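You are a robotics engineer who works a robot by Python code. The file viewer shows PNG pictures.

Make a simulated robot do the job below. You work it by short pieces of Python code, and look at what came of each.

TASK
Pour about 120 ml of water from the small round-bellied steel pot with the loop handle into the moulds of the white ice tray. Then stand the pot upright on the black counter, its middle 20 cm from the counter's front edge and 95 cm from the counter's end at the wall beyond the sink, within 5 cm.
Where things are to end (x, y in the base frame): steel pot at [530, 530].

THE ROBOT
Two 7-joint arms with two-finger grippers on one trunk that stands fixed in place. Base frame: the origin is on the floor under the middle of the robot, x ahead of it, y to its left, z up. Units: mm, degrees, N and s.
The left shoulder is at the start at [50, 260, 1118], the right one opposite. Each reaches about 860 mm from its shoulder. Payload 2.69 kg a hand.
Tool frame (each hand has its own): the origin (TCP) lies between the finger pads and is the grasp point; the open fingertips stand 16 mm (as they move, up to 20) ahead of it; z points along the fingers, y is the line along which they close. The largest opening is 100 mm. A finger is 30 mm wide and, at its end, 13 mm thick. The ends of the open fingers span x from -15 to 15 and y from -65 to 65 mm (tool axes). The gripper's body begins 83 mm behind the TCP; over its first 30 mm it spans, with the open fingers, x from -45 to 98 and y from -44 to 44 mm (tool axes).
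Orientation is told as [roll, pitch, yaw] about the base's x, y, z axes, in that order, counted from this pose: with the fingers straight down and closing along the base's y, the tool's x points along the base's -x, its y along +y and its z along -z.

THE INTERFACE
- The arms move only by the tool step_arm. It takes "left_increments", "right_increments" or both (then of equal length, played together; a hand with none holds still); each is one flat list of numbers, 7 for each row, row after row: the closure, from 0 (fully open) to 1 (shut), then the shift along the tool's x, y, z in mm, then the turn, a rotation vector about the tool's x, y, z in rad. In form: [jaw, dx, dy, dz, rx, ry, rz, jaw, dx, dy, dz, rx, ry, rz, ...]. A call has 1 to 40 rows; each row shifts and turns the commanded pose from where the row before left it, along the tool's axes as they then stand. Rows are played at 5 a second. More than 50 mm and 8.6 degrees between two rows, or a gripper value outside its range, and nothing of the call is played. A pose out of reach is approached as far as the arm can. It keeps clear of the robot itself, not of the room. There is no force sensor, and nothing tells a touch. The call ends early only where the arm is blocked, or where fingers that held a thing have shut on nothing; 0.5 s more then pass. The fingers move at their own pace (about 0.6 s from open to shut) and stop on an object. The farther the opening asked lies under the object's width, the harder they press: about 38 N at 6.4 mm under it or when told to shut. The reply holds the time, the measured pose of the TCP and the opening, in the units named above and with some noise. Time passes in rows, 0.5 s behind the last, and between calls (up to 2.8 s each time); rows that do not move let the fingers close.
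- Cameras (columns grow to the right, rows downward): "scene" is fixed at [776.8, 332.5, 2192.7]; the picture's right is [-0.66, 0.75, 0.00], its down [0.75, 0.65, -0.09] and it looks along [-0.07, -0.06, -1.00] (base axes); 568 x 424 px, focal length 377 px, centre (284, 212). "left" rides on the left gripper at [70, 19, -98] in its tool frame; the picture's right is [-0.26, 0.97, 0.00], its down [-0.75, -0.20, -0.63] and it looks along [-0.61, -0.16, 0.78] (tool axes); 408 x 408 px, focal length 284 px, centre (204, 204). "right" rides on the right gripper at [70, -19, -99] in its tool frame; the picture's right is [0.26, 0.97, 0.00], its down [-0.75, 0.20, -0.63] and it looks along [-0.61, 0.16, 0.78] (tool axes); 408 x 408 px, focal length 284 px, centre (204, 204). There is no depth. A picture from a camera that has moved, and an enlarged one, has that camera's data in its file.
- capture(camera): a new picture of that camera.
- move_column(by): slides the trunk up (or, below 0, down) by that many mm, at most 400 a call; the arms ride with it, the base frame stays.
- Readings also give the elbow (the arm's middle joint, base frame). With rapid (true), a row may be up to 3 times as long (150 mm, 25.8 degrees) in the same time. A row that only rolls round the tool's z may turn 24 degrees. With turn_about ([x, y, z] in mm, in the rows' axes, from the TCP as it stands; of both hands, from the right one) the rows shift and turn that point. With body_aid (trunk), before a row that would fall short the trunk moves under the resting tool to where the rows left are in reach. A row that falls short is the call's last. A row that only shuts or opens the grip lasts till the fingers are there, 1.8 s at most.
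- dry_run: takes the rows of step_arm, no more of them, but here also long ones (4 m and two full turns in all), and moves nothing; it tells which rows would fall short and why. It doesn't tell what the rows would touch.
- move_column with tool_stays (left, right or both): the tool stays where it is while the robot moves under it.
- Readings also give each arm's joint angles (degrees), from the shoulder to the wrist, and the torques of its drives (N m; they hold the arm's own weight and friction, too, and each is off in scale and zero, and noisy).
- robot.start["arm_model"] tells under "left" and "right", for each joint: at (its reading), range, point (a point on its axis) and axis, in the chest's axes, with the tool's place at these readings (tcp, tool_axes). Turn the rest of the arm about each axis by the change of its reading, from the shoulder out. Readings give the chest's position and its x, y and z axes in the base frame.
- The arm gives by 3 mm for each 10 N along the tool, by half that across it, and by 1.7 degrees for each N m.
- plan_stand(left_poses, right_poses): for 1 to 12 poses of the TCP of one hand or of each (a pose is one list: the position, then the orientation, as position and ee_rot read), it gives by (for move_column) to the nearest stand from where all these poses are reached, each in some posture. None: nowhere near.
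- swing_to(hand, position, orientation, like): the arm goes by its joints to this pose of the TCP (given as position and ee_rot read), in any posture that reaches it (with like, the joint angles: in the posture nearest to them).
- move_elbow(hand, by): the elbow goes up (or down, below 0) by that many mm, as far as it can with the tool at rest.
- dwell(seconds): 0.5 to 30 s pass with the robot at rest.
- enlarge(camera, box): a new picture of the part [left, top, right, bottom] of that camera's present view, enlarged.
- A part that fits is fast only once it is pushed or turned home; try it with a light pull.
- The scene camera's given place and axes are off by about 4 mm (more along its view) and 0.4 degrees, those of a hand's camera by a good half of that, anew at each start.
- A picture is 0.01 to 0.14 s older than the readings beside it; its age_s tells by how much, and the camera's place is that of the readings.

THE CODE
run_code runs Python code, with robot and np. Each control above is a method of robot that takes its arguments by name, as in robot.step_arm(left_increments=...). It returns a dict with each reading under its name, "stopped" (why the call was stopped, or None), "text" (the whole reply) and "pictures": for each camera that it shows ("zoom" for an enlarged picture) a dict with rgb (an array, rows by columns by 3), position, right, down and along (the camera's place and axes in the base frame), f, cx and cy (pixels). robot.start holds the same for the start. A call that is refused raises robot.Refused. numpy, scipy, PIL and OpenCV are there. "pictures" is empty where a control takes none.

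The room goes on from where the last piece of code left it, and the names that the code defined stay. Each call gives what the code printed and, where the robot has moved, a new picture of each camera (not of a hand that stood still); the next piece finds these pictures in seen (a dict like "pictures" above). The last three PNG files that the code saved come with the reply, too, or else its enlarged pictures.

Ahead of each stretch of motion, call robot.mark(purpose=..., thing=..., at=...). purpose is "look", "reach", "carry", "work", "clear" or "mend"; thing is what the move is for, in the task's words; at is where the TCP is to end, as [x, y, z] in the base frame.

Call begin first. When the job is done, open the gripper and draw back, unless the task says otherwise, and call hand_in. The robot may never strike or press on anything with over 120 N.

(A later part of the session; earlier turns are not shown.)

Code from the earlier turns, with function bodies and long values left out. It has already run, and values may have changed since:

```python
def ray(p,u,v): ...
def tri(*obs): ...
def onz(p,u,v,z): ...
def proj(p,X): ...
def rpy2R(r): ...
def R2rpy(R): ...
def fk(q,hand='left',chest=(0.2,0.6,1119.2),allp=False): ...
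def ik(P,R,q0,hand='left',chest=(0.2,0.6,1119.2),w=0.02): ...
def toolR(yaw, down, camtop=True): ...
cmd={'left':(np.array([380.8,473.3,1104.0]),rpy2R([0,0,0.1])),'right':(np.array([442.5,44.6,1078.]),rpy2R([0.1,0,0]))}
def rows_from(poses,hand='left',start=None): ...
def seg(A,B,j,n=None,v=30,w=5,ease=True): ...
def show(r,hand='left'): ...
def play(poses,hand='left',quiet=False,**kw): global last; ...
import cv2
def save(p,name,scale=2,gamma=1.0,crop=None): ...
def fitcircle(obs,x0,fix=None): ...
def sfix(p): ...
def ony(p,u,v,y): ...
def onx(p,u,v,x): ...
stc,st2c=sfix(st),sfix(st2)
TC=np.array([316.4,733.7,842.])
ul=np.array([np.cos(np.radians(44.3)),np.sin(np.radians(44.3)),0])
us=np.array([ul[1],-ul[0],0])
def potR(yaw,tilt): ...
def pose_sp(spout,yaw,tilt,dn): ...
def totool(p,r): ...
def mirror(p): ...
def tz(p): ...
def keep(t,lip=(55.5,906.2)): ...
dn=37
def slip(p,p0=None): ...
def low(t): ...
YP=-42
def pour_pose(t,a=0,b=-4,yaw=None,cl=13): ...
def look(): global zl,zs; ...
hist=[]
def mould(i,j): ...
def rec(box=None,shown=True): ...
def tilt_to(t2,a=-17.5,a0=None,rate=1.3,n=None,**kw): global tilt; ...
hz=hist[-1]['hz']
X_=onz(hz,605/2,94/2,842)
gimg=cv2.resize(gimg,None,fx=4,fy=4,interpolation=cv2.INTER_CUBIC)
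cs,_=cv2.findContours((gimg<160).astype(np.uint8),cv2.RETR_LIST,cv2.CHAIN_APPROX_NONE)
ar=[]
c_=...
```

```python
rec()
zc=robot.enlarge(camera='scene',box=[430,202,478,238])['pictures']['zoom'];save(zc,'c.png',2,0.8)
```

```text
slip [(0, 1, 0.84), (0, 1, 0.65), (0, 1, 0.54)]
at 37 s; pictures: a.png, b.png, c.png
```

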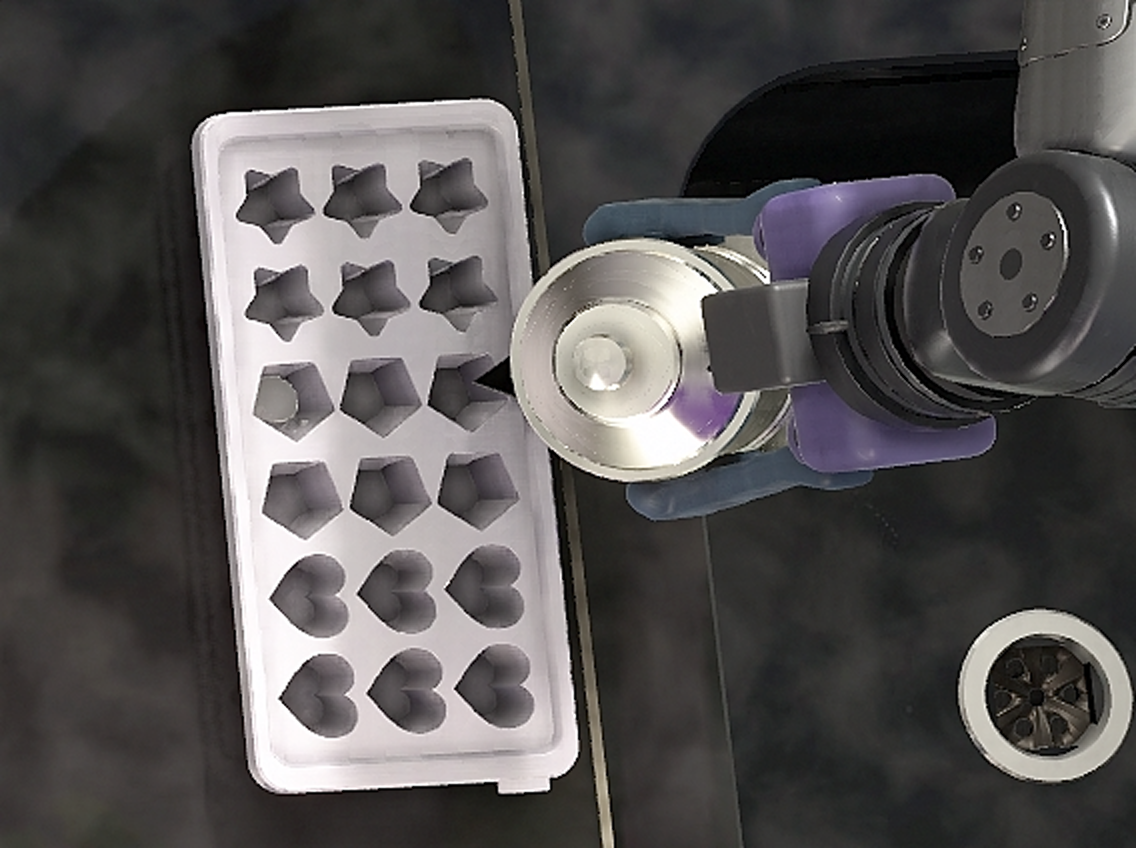

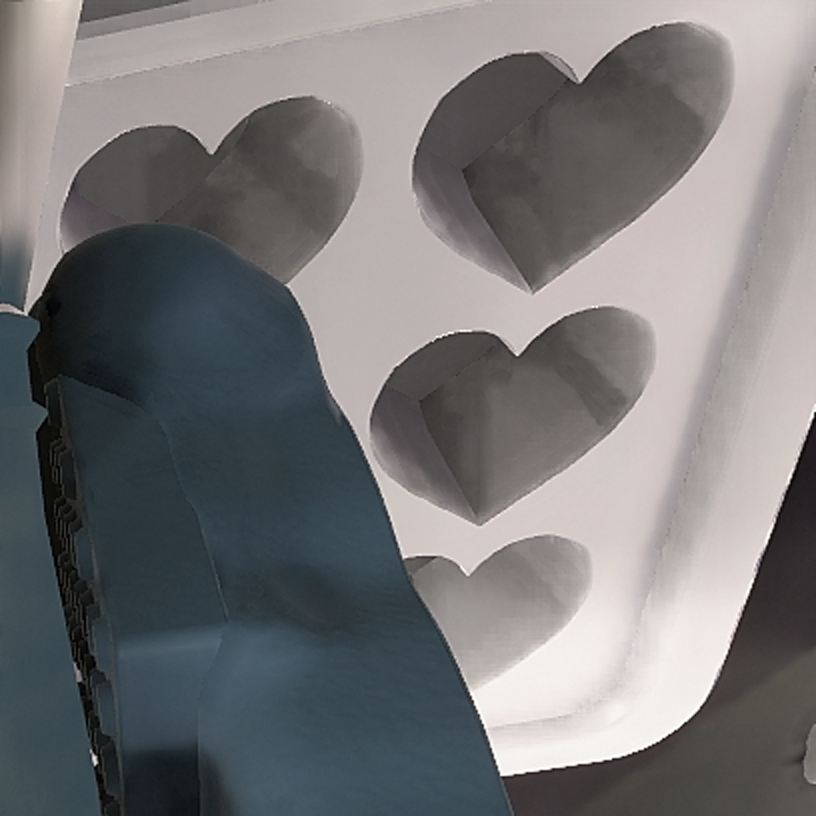

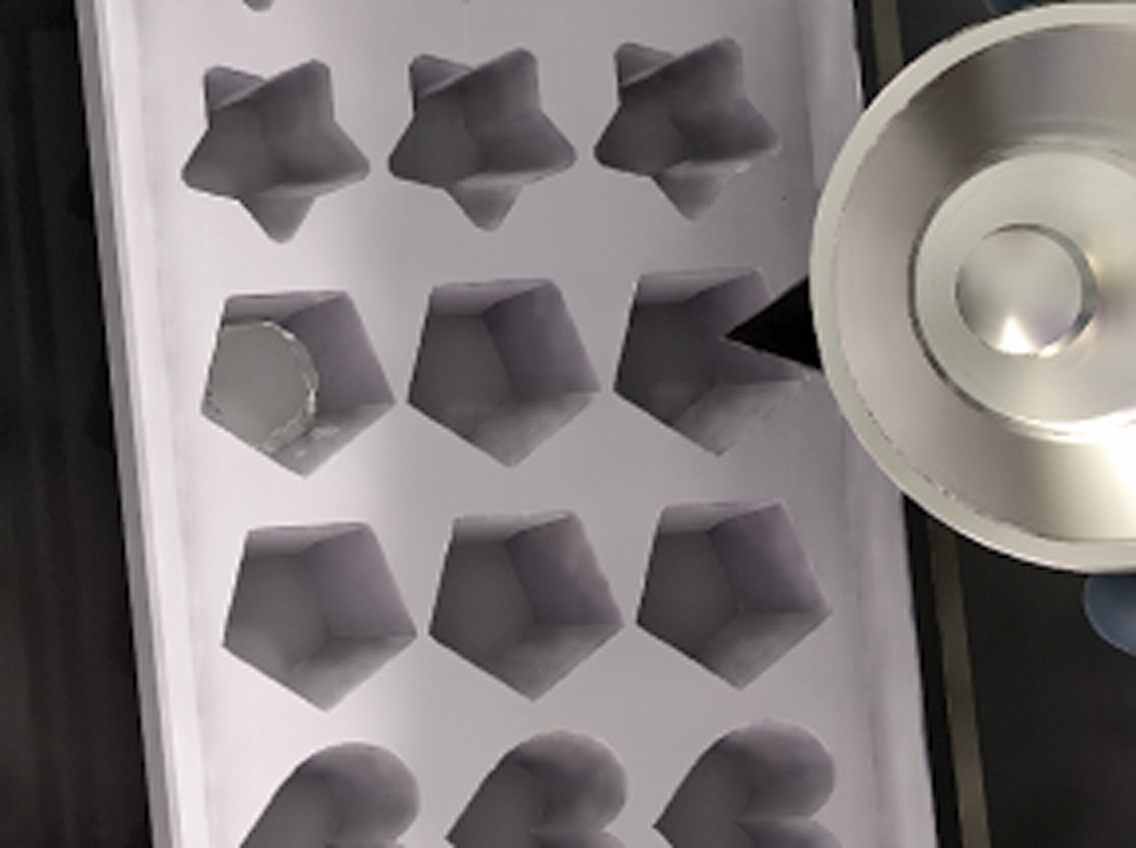

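```python
ims=[]
for i in range(3):
    c_=robot.enlarge(camera='scene',box=[430,202,478,238]);print(c_['text'],c_['taken'],c_['pictures']['zoom']['age_s'])
    ims.append(c_['pictures']['zoom']['rgb'][120:260,80:440])
im=np.vstack([zc['rgb'][120:260,80:440]]+ims)
save({'rgb':im},'a.png',2,0.8)
save(hist[-2]['zs'],'b.png',6,0.8,crop=[115,165,275,230])
```

```text
Traceback (most recent call last):
  File "code32", line 4, in <module>
    c_=robot.enlarge(camera='scene',box=[430,202,478,238]);print(c_['text'],c_['taken'],c_['pictures']['zoom']['age_s'])
                                                                            ~~^^^^^^^^^
KeyError: 'taken'
at 41 s; pictures: 107_zoom.png
```

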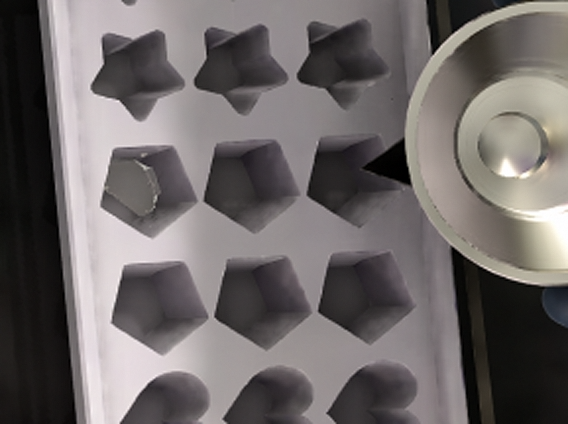

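```python
ims=[zc['rgb'][120:260,80:440],c_['pictures']['zoom']['rgb'][120:260,80:440]]
for i in range(2):
    c_=robot.enlarge(camera='scene',box=[430,202,478,238]);print(c_['text'])
    ims.append(c_['pictures']['zoom']['rgb'][120:260,80:440])
save({'rgb':np.vstack(ims)},'a.png',2.5,0.8)
save(hist[-2]['zs'],'b.png',6,0.8,crop=[115,165,275,230])
```

```text
11.78 times; it has an f, cx and cy of its own
11.78 times; it has an f, cx and cy of its own
at 45 s; pictures: a.png, b.png
```

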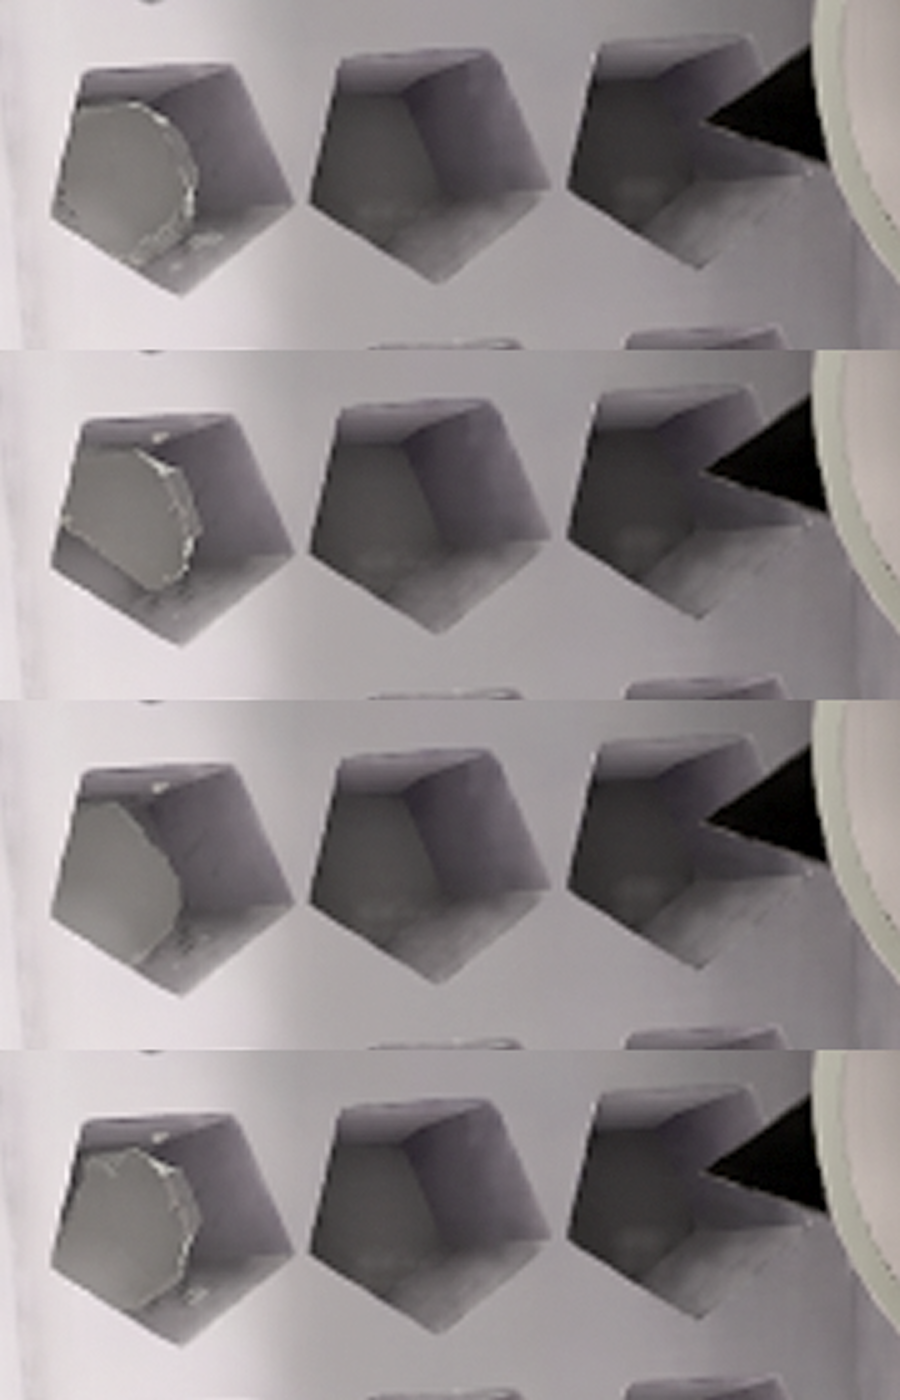

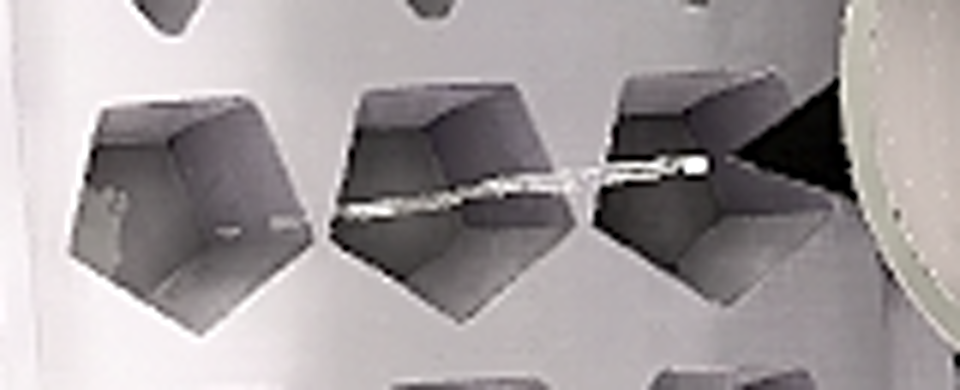

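```python
state=dict(t=47.,a=-17.5,b=-4.)
def path(keys):
    # keys: (t,a,b,n)
    out=[]
    for t,a,b,n in keys:
        for i in range(1,n+1):
            s=i/n;e=s*s*(3-2*s)
            out.append((*pour_pose(state['t']+(t-state['t'])*s,state['a']+(a-state['a'])*e,state['b']+(b-state['b'])*e),1.0))
        state.update(t=t,a=a,b=b)
    return out
r=play(path([(47,-20,-33,5),(48.2,-20,-33,3)]));tilt=48.2
def burst(n,box=[430,202,478,238],crop=(slice(110,270),slice(80,480))):
    ims=[];global bl;bl=[]
    for i in range(n):
        z=robot.enlarge(camera='scene',box=box)['pictures']['zoom'];bl.append(z);ims.append(z['rgb'][crop])
    save({'rgb':np.vstack(ims)},'c.png',2,0.8)
burst(5)
look()
```

```text
t 50.1 stopped None
  position [234.5, 778.5, 931.0]
  ee_rot [0.2, -5.1, -41.8]
  gripper_width 75.2
  joint angles [92.9, 106.0, -88.4, 69.4, 92.6, -92.7, -78.3]
  joint torques [1.25, -0.71, 6.61, -0.33, -0.11, 0.13, 0.06]
  elbow [-19.4, 583.7, 1116.0]
  chest [0.3, 0.9, 1118.9]
  cmd [236.8 779.4 931.9] [  0.   -4.8 -42. ]
slip [(0, 1, 0.83), (-1, 1, 0.67), (0, 1, 0.53)]
at 52 s; pictures: scene, left, c.png, a.png
```

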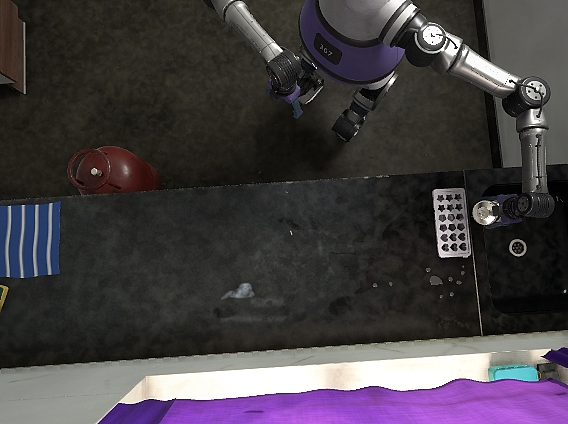

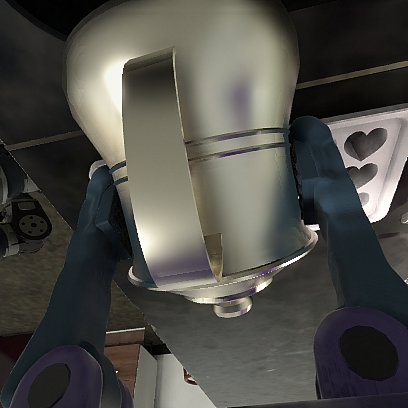

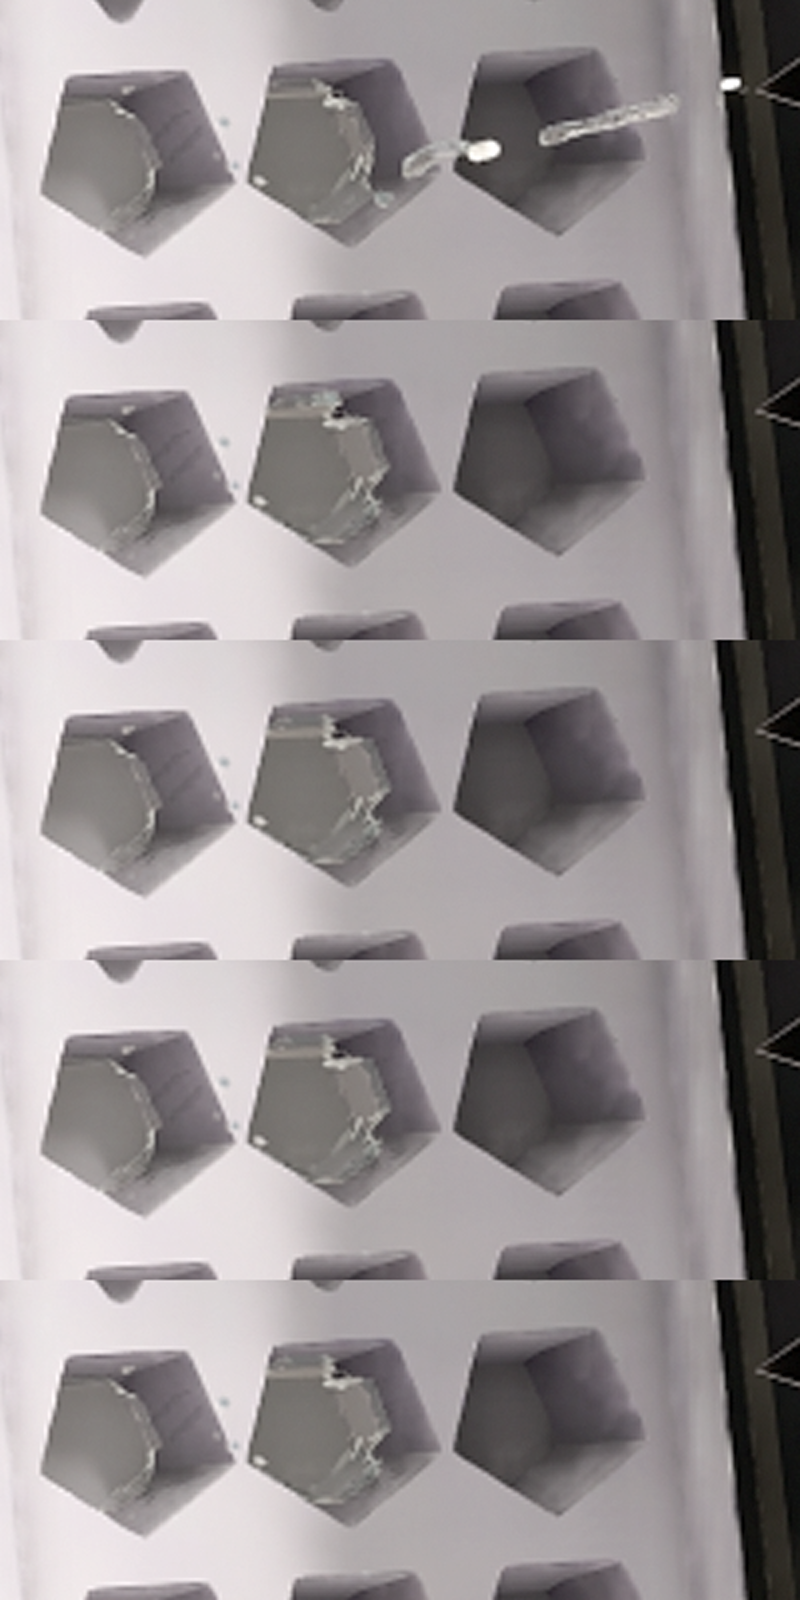

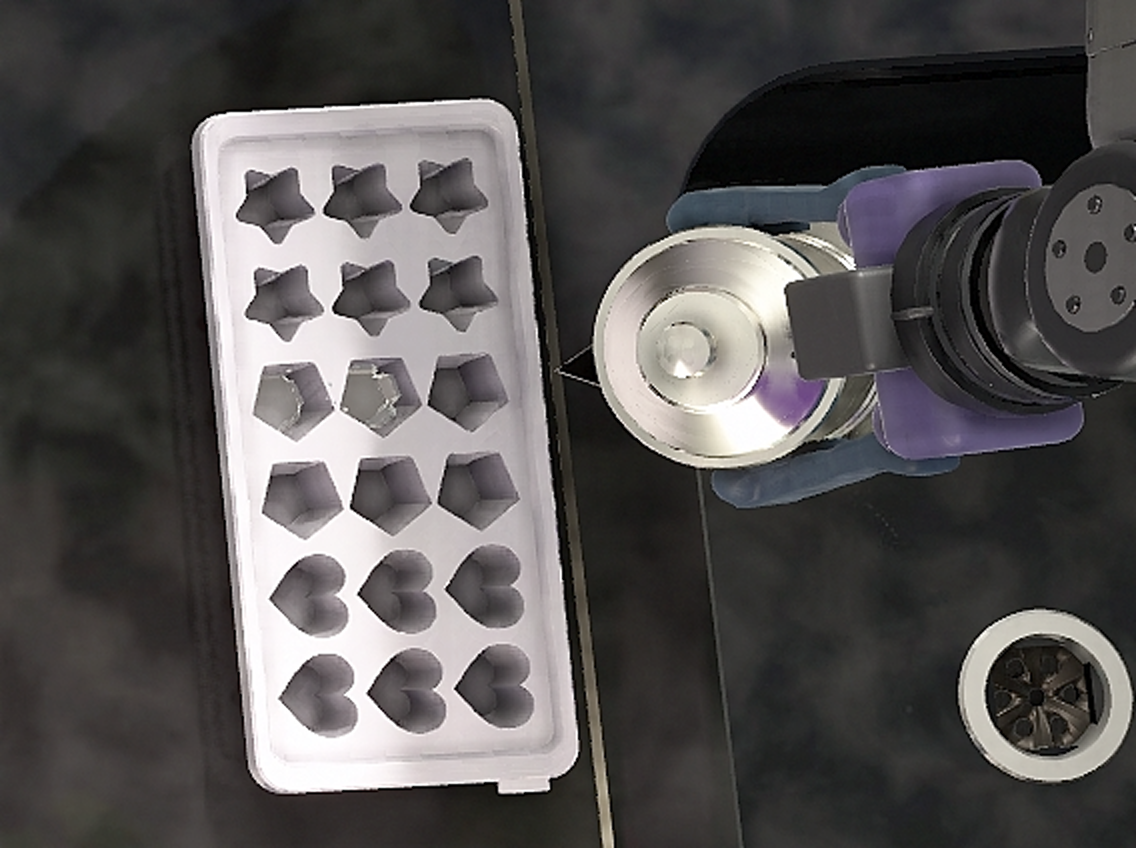

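```python
def off(t): return 28*np.sqrt((19-low(t))/62)
def aim(i,j,t): return (i-2.5)*35.5-3.5,(1-j)*31.7-off(t)
def fill(seq,nm=4,nt=4,nh=2):
    keys=[];t=state['t']
    for n_,(i,j,dt) in enumerate(seq):
        a_,b_=aim(i,j,t+dt/2)
        keys+=[(t,a_,b_,nm),(t+dt,a_,b_,nt)];t+=dt
        if n_<len(seq)-1:keys.append((t,a_,b_,nh))
    global tilt
    r=play(path(keys));tilt=t
    R_=fk(r['left_joint angles'])[1];zz_=R_[:,2];print('fk tilt',np.degrees(np.arctan2(-zz_[2],zz_@potR(YP,0)[:,0]))-dn,'cmd',t)
    return r
fill([(3,1,1.1),(4,1,1.1),(5,1,1.1)])
burst(2,box=[430,222,482,261],crop=(slice(0,424),slice(60,560)))
look()
```

```text
t 57.7 stopped None
  position [317.7, 847.7, 931.6]
  ee_rot [0.1, -1.9, -42.0]
  gripper_width 75.2
  joint angles [92.3, 75.7, -86.1, 19.7, 86.3, -92.7, -98.1]
  joint torques [8.37, 0.02, 2.36, -0.11, -0.08, 0.02, 0.04]
  elbow [150.6, 574.5, 1124.5]
  chest [0.3, 0.9, 1118.9]
  cmd [317.3 847.7 931.1] [ -0.   -1.5 -42. ]
fk tilt 51.11633669118551 cmd 51.50000000000001
slip [(0, 1, 0.82), (0, 0, 0.68), (0, 3, 0.56)]
at 60 s; pictures: scene, left, c.png, a.png
```

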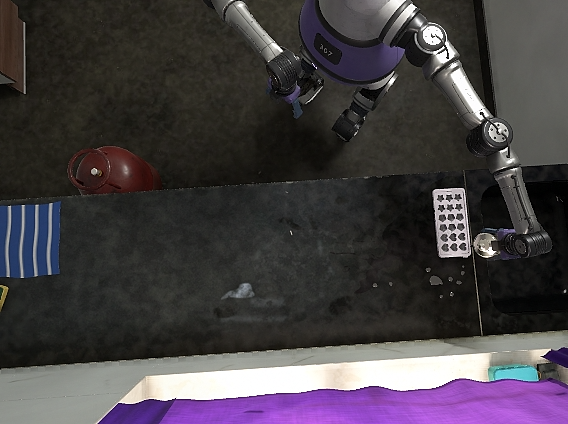

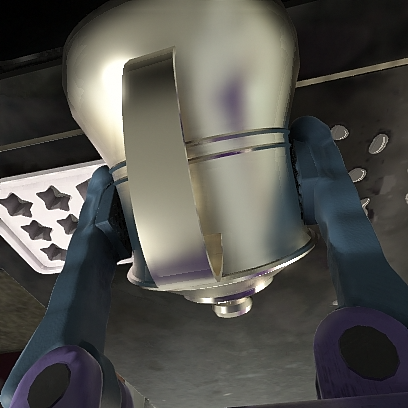

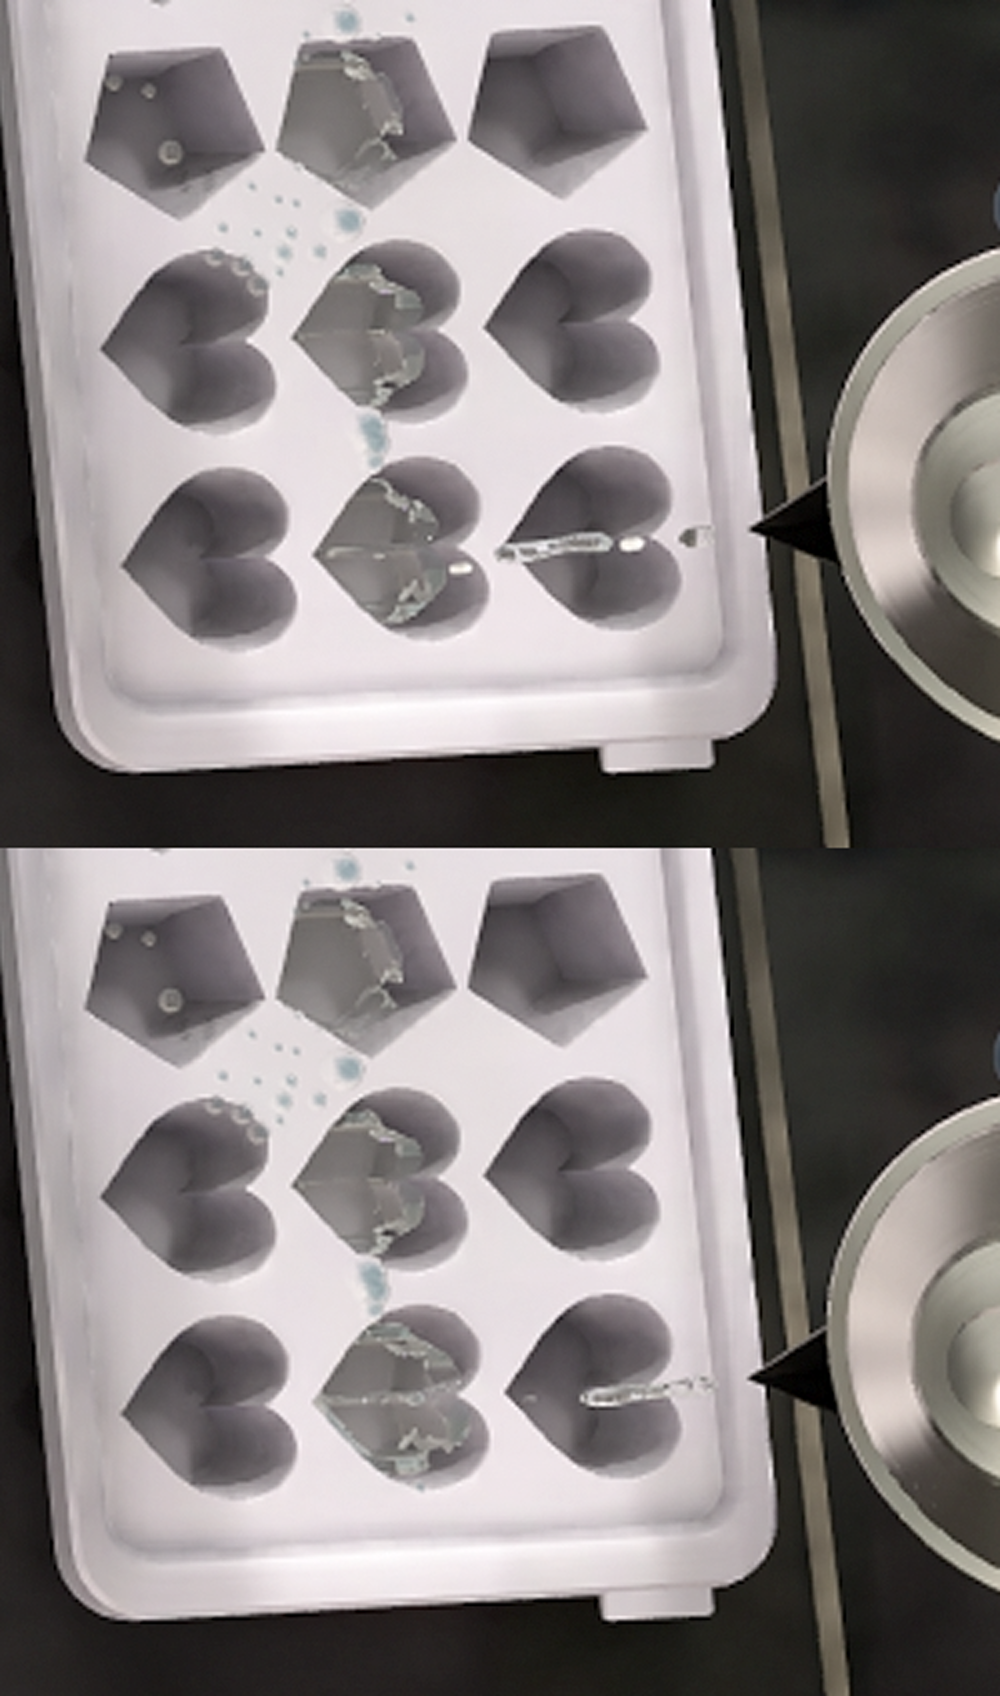

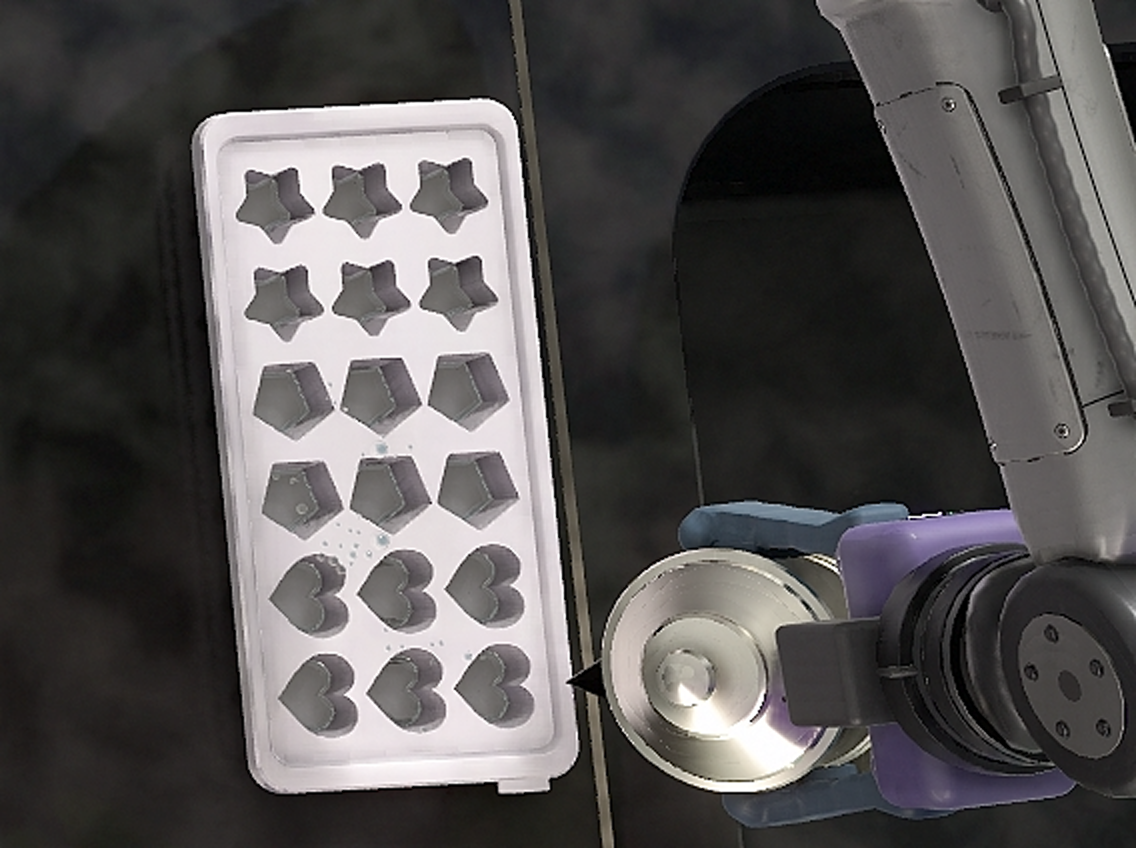

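```python
w1=robot.enlarge(camera='scene',box=[430,222,482,261])['pictures']['zoom']
w2=robot.enlarge(camera='scene',box=[430,202,478,238])['pictures']['zoom']
w3=robot.enlarge(camera='left',box=[0,170,100,270])['pictures']['zoom']
save(w1,'a.png',2,0.8);save(w2,'b.png',2,0.8);save(w3,'c.png',2,0.7)
```

```text
at 60 s; pictures: a.png, b.png, c.png
```

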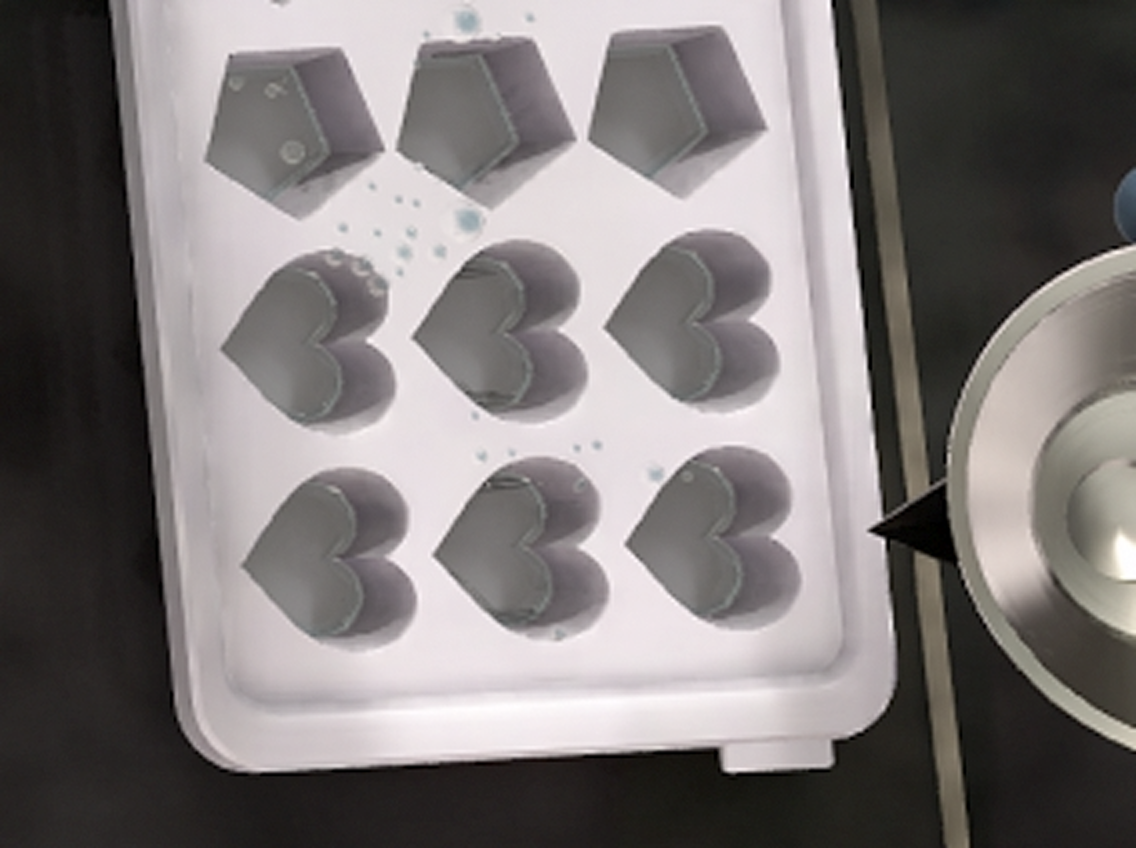

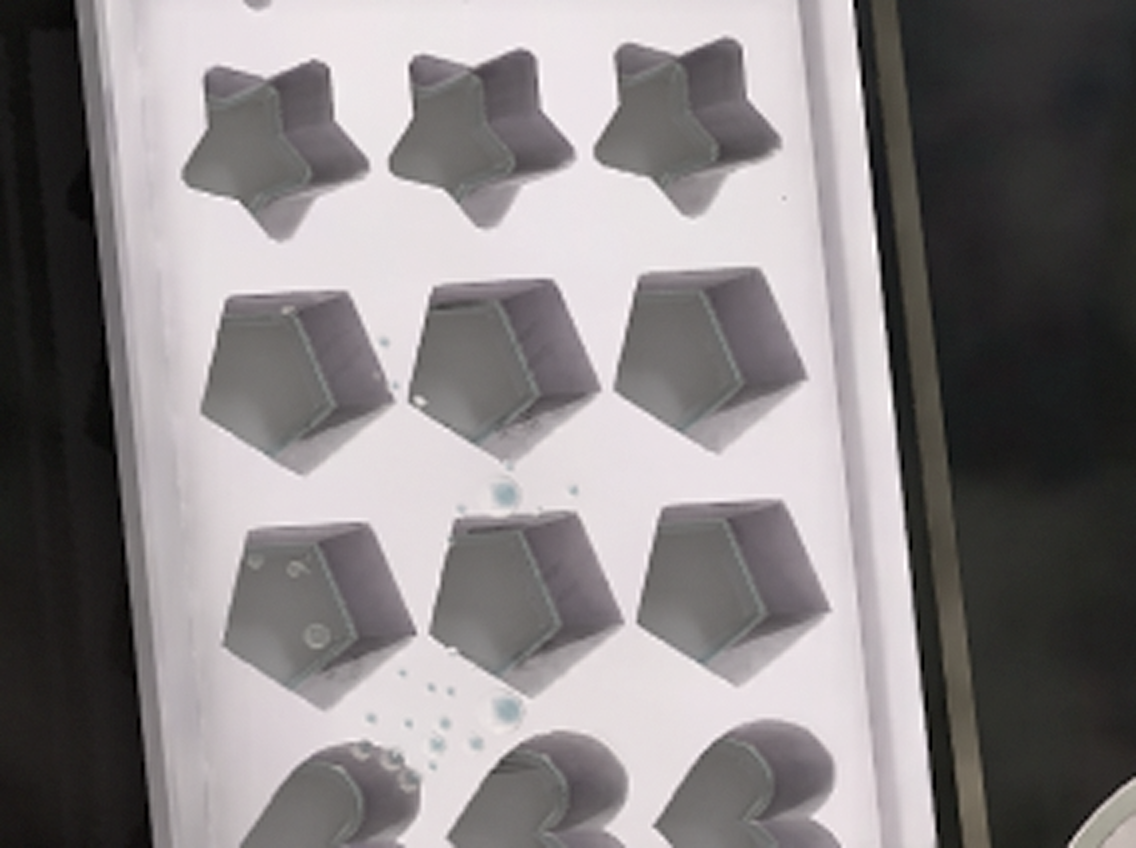

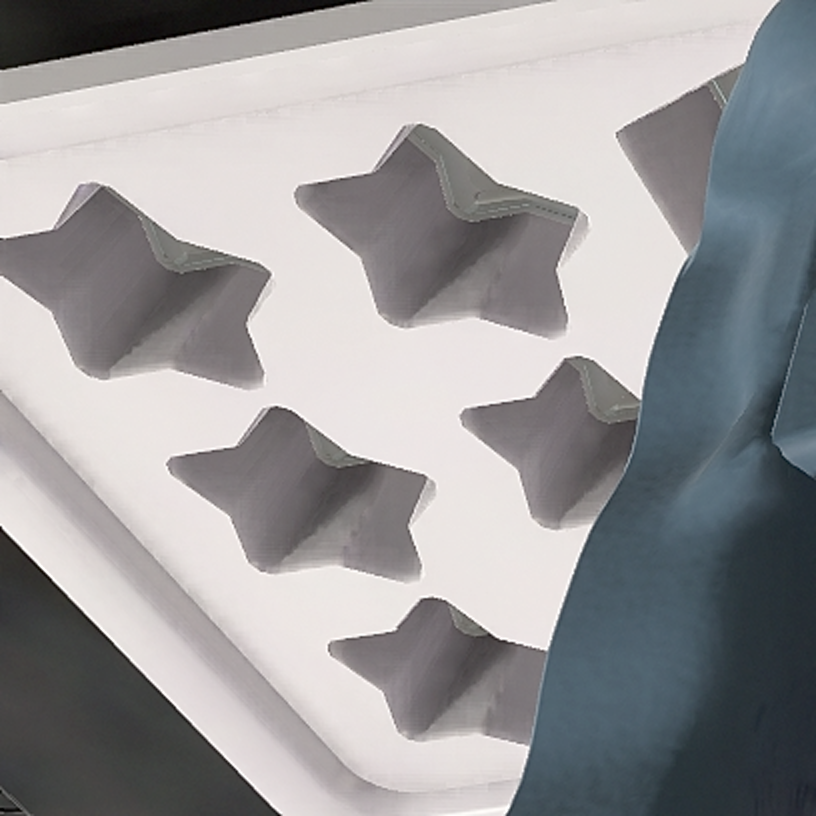

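```python
def off(t): return 31*np.sqrt((19-low(t))/59)
a_,b_=aim(2,1,52)
r=play(path([(50,state['a'],state['b'],2),(49.5,a_,b_,9),(51.3,a_,b_,3),(53.5,*aim(2,1,53.5),8)]));tilt=53.5
burst(4,crop=(slice(100,300),slice(60,500)))
look()
```

```text
t 64.8 stopped None
  position [238.1, 774.8, 930.5]
  ee_rot [0.0, 0.5, -41.8]
  gripper_width 75.2
  joint angles [91.2, 105.2, -87.7, 72.6, 88.1, -93.4, -74.6]
  joint torques [1.7, -0.14, 6.47, -0.42, -0.28, -0.08, 0.05]
  elbow [-16.6, 583.8, 1117.4]
  chest [0.3, 0.8, 1118.9]
  cmd [240.  774.6 930.4] [  0.    0.5 -42. ]
slip [(0, 0, 0.8), (0, 0, 0.64), (0, 2, 0.56)]
at 70 s; pictures: scene, left, c.png, a.png
```

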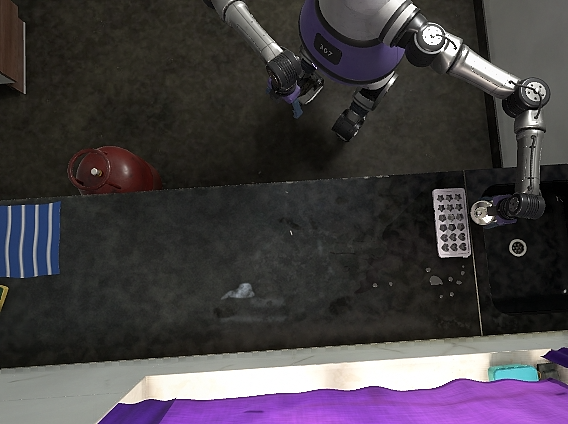

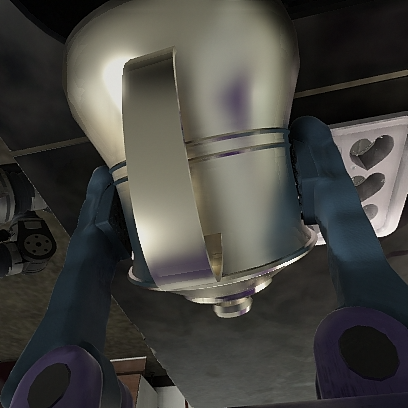

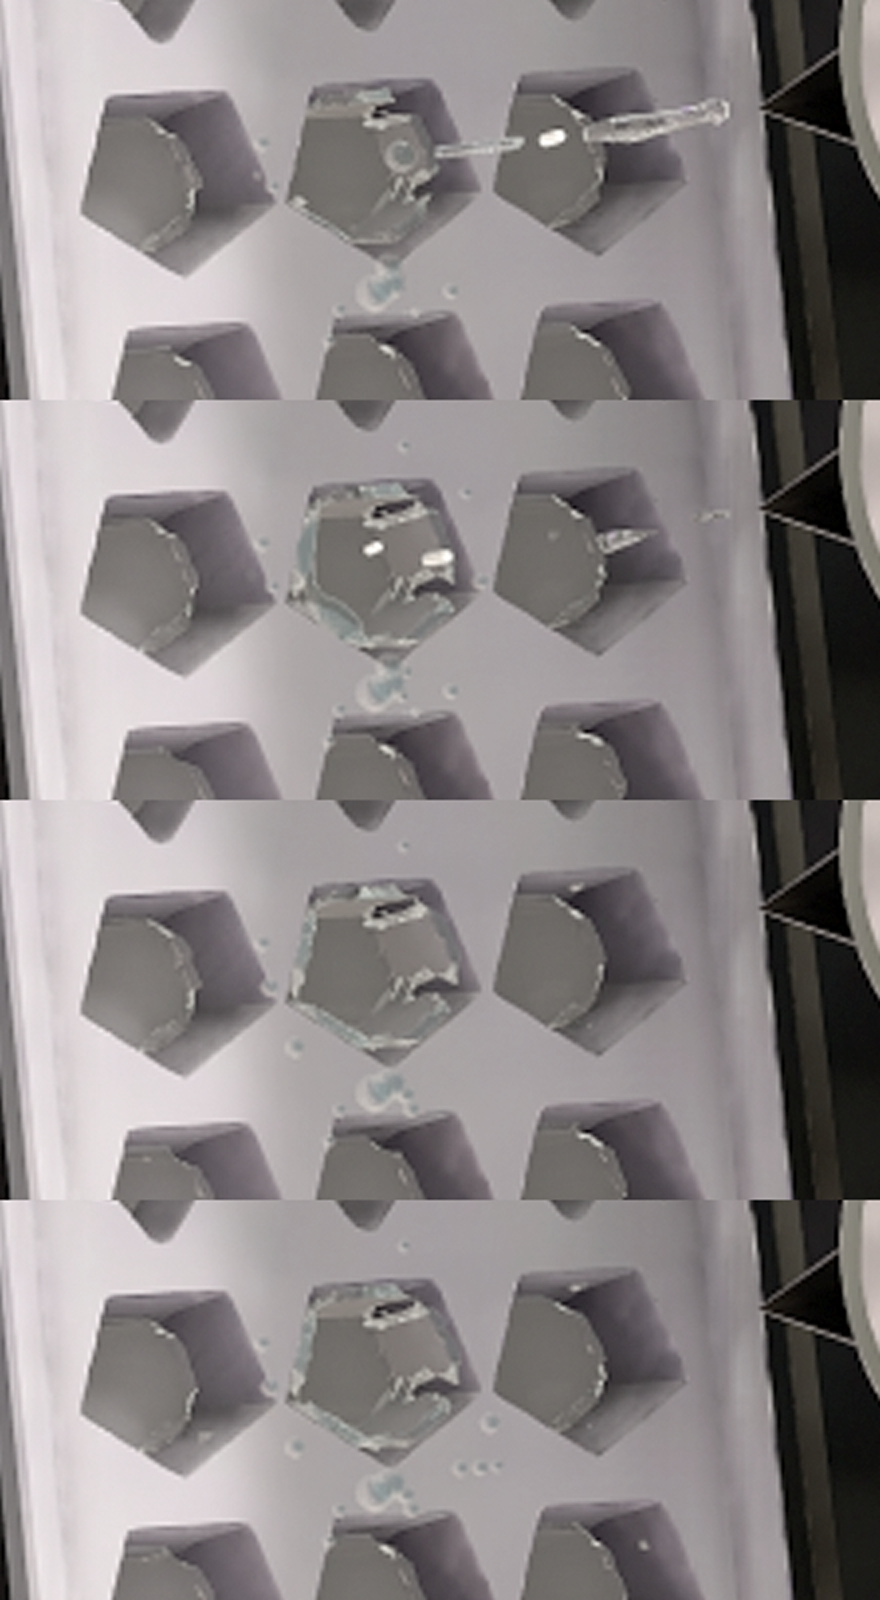

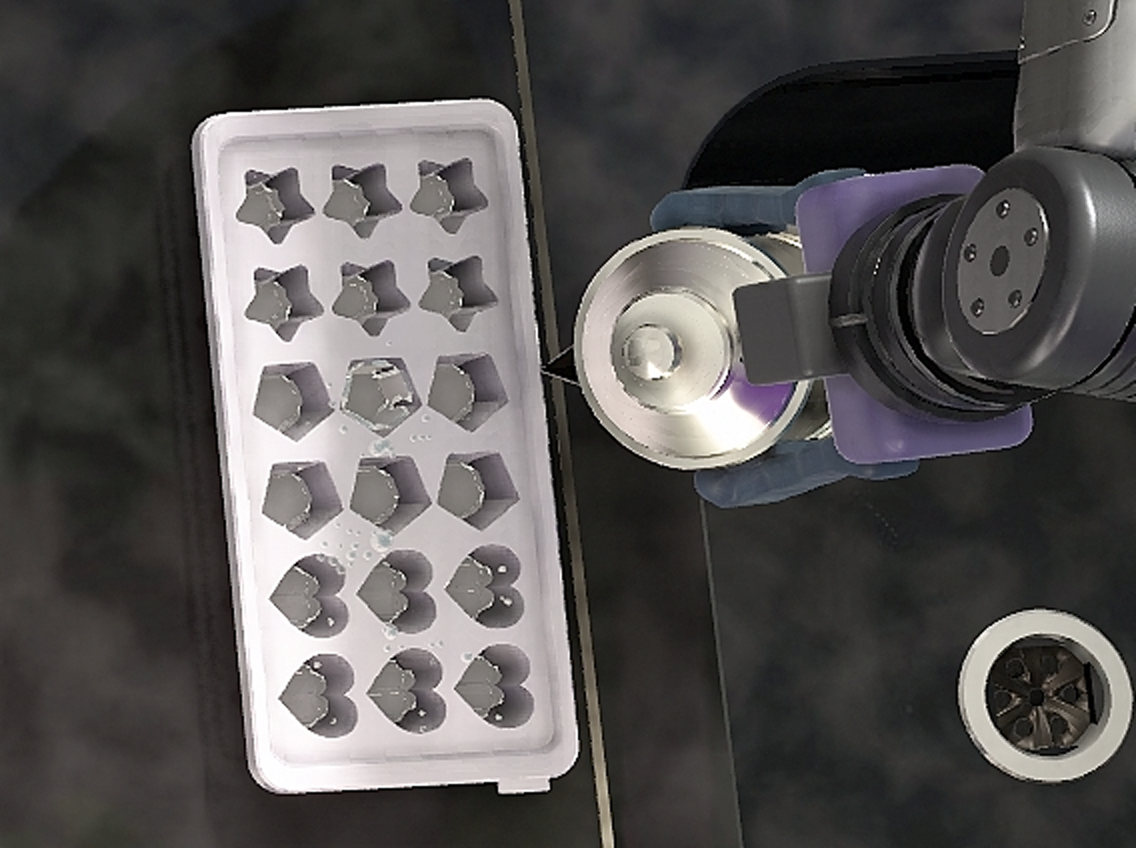

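```python
w2b=robot.enlarge(camera='scene',box=[430,202,478,238])['pictures']['zoom']
w3b=robot.enlarge(camera='left',box=[325,120,408,210])['pictures']['zoom']
save(w2b,'b.png',2,0.8);save(w3b,'c.png',2,0.7)
```

```text
at 74 s; pictures: b.png, c.png
```

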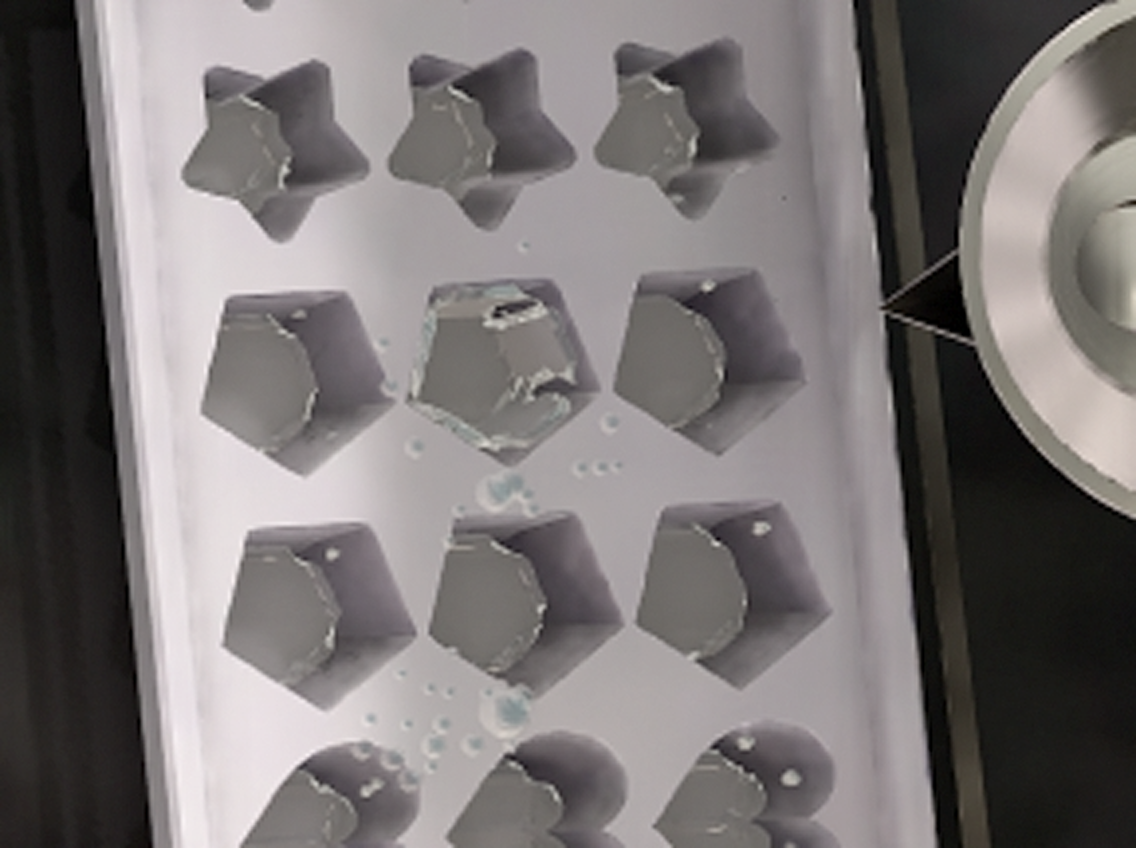

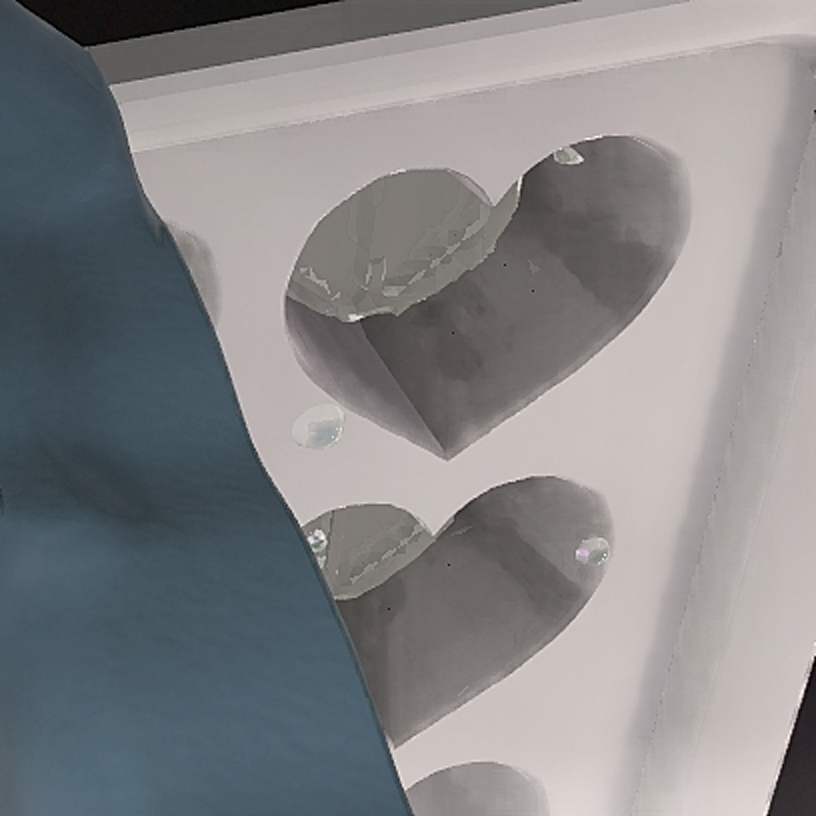

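```python
def fill2(seq,back=1.2,first_back=True):
    global tilt
    keys=[];t=tilt;a0,b0=state['a'],state['b']
    for n_,(i,j,dt) in enumerate(seq):
        a_,b_=aim(i,j,t+dt/2);a_+=1.0
        keys+=[(t-back,a0,b0,1),(t-back,a0,b0,1),(t-back,a_,b_,4),(t+dt,a_,b_,3)];t+=dt
        keys.append((t,a_,b_,4 if n_<len(seq)-1 else 1));a0,b0=a_,b_
    r=play(path(keys),quiet=True);tilt=t
    print(r['clock'],r['left_position'],cmd['left'][0].round(1),'tilt',round(r['left_ee_rot'][1]+53,1),'cmd',round(t,2),r['left_gripper_width'],r['left_joint angles'])
    return r
fill2([(1,1,.7),(1,2,.65),(0,2,.65)])
s_a=robot.enlarge(camera='scene',box=[426,184,482,226])['pictures']['zoom'];save(s_a,'b.png',2,0.8)
```

```text
84.6 [169.0, 747.0, 929.4] [169.  747.2 929.7] tilt 55.3 cmd 55.5 74.9 [91.2, 118.2, -87.8, 87.2, 87.1, -94.1, -73.0]
at 86 s; pictures: scene, left, b.png
```

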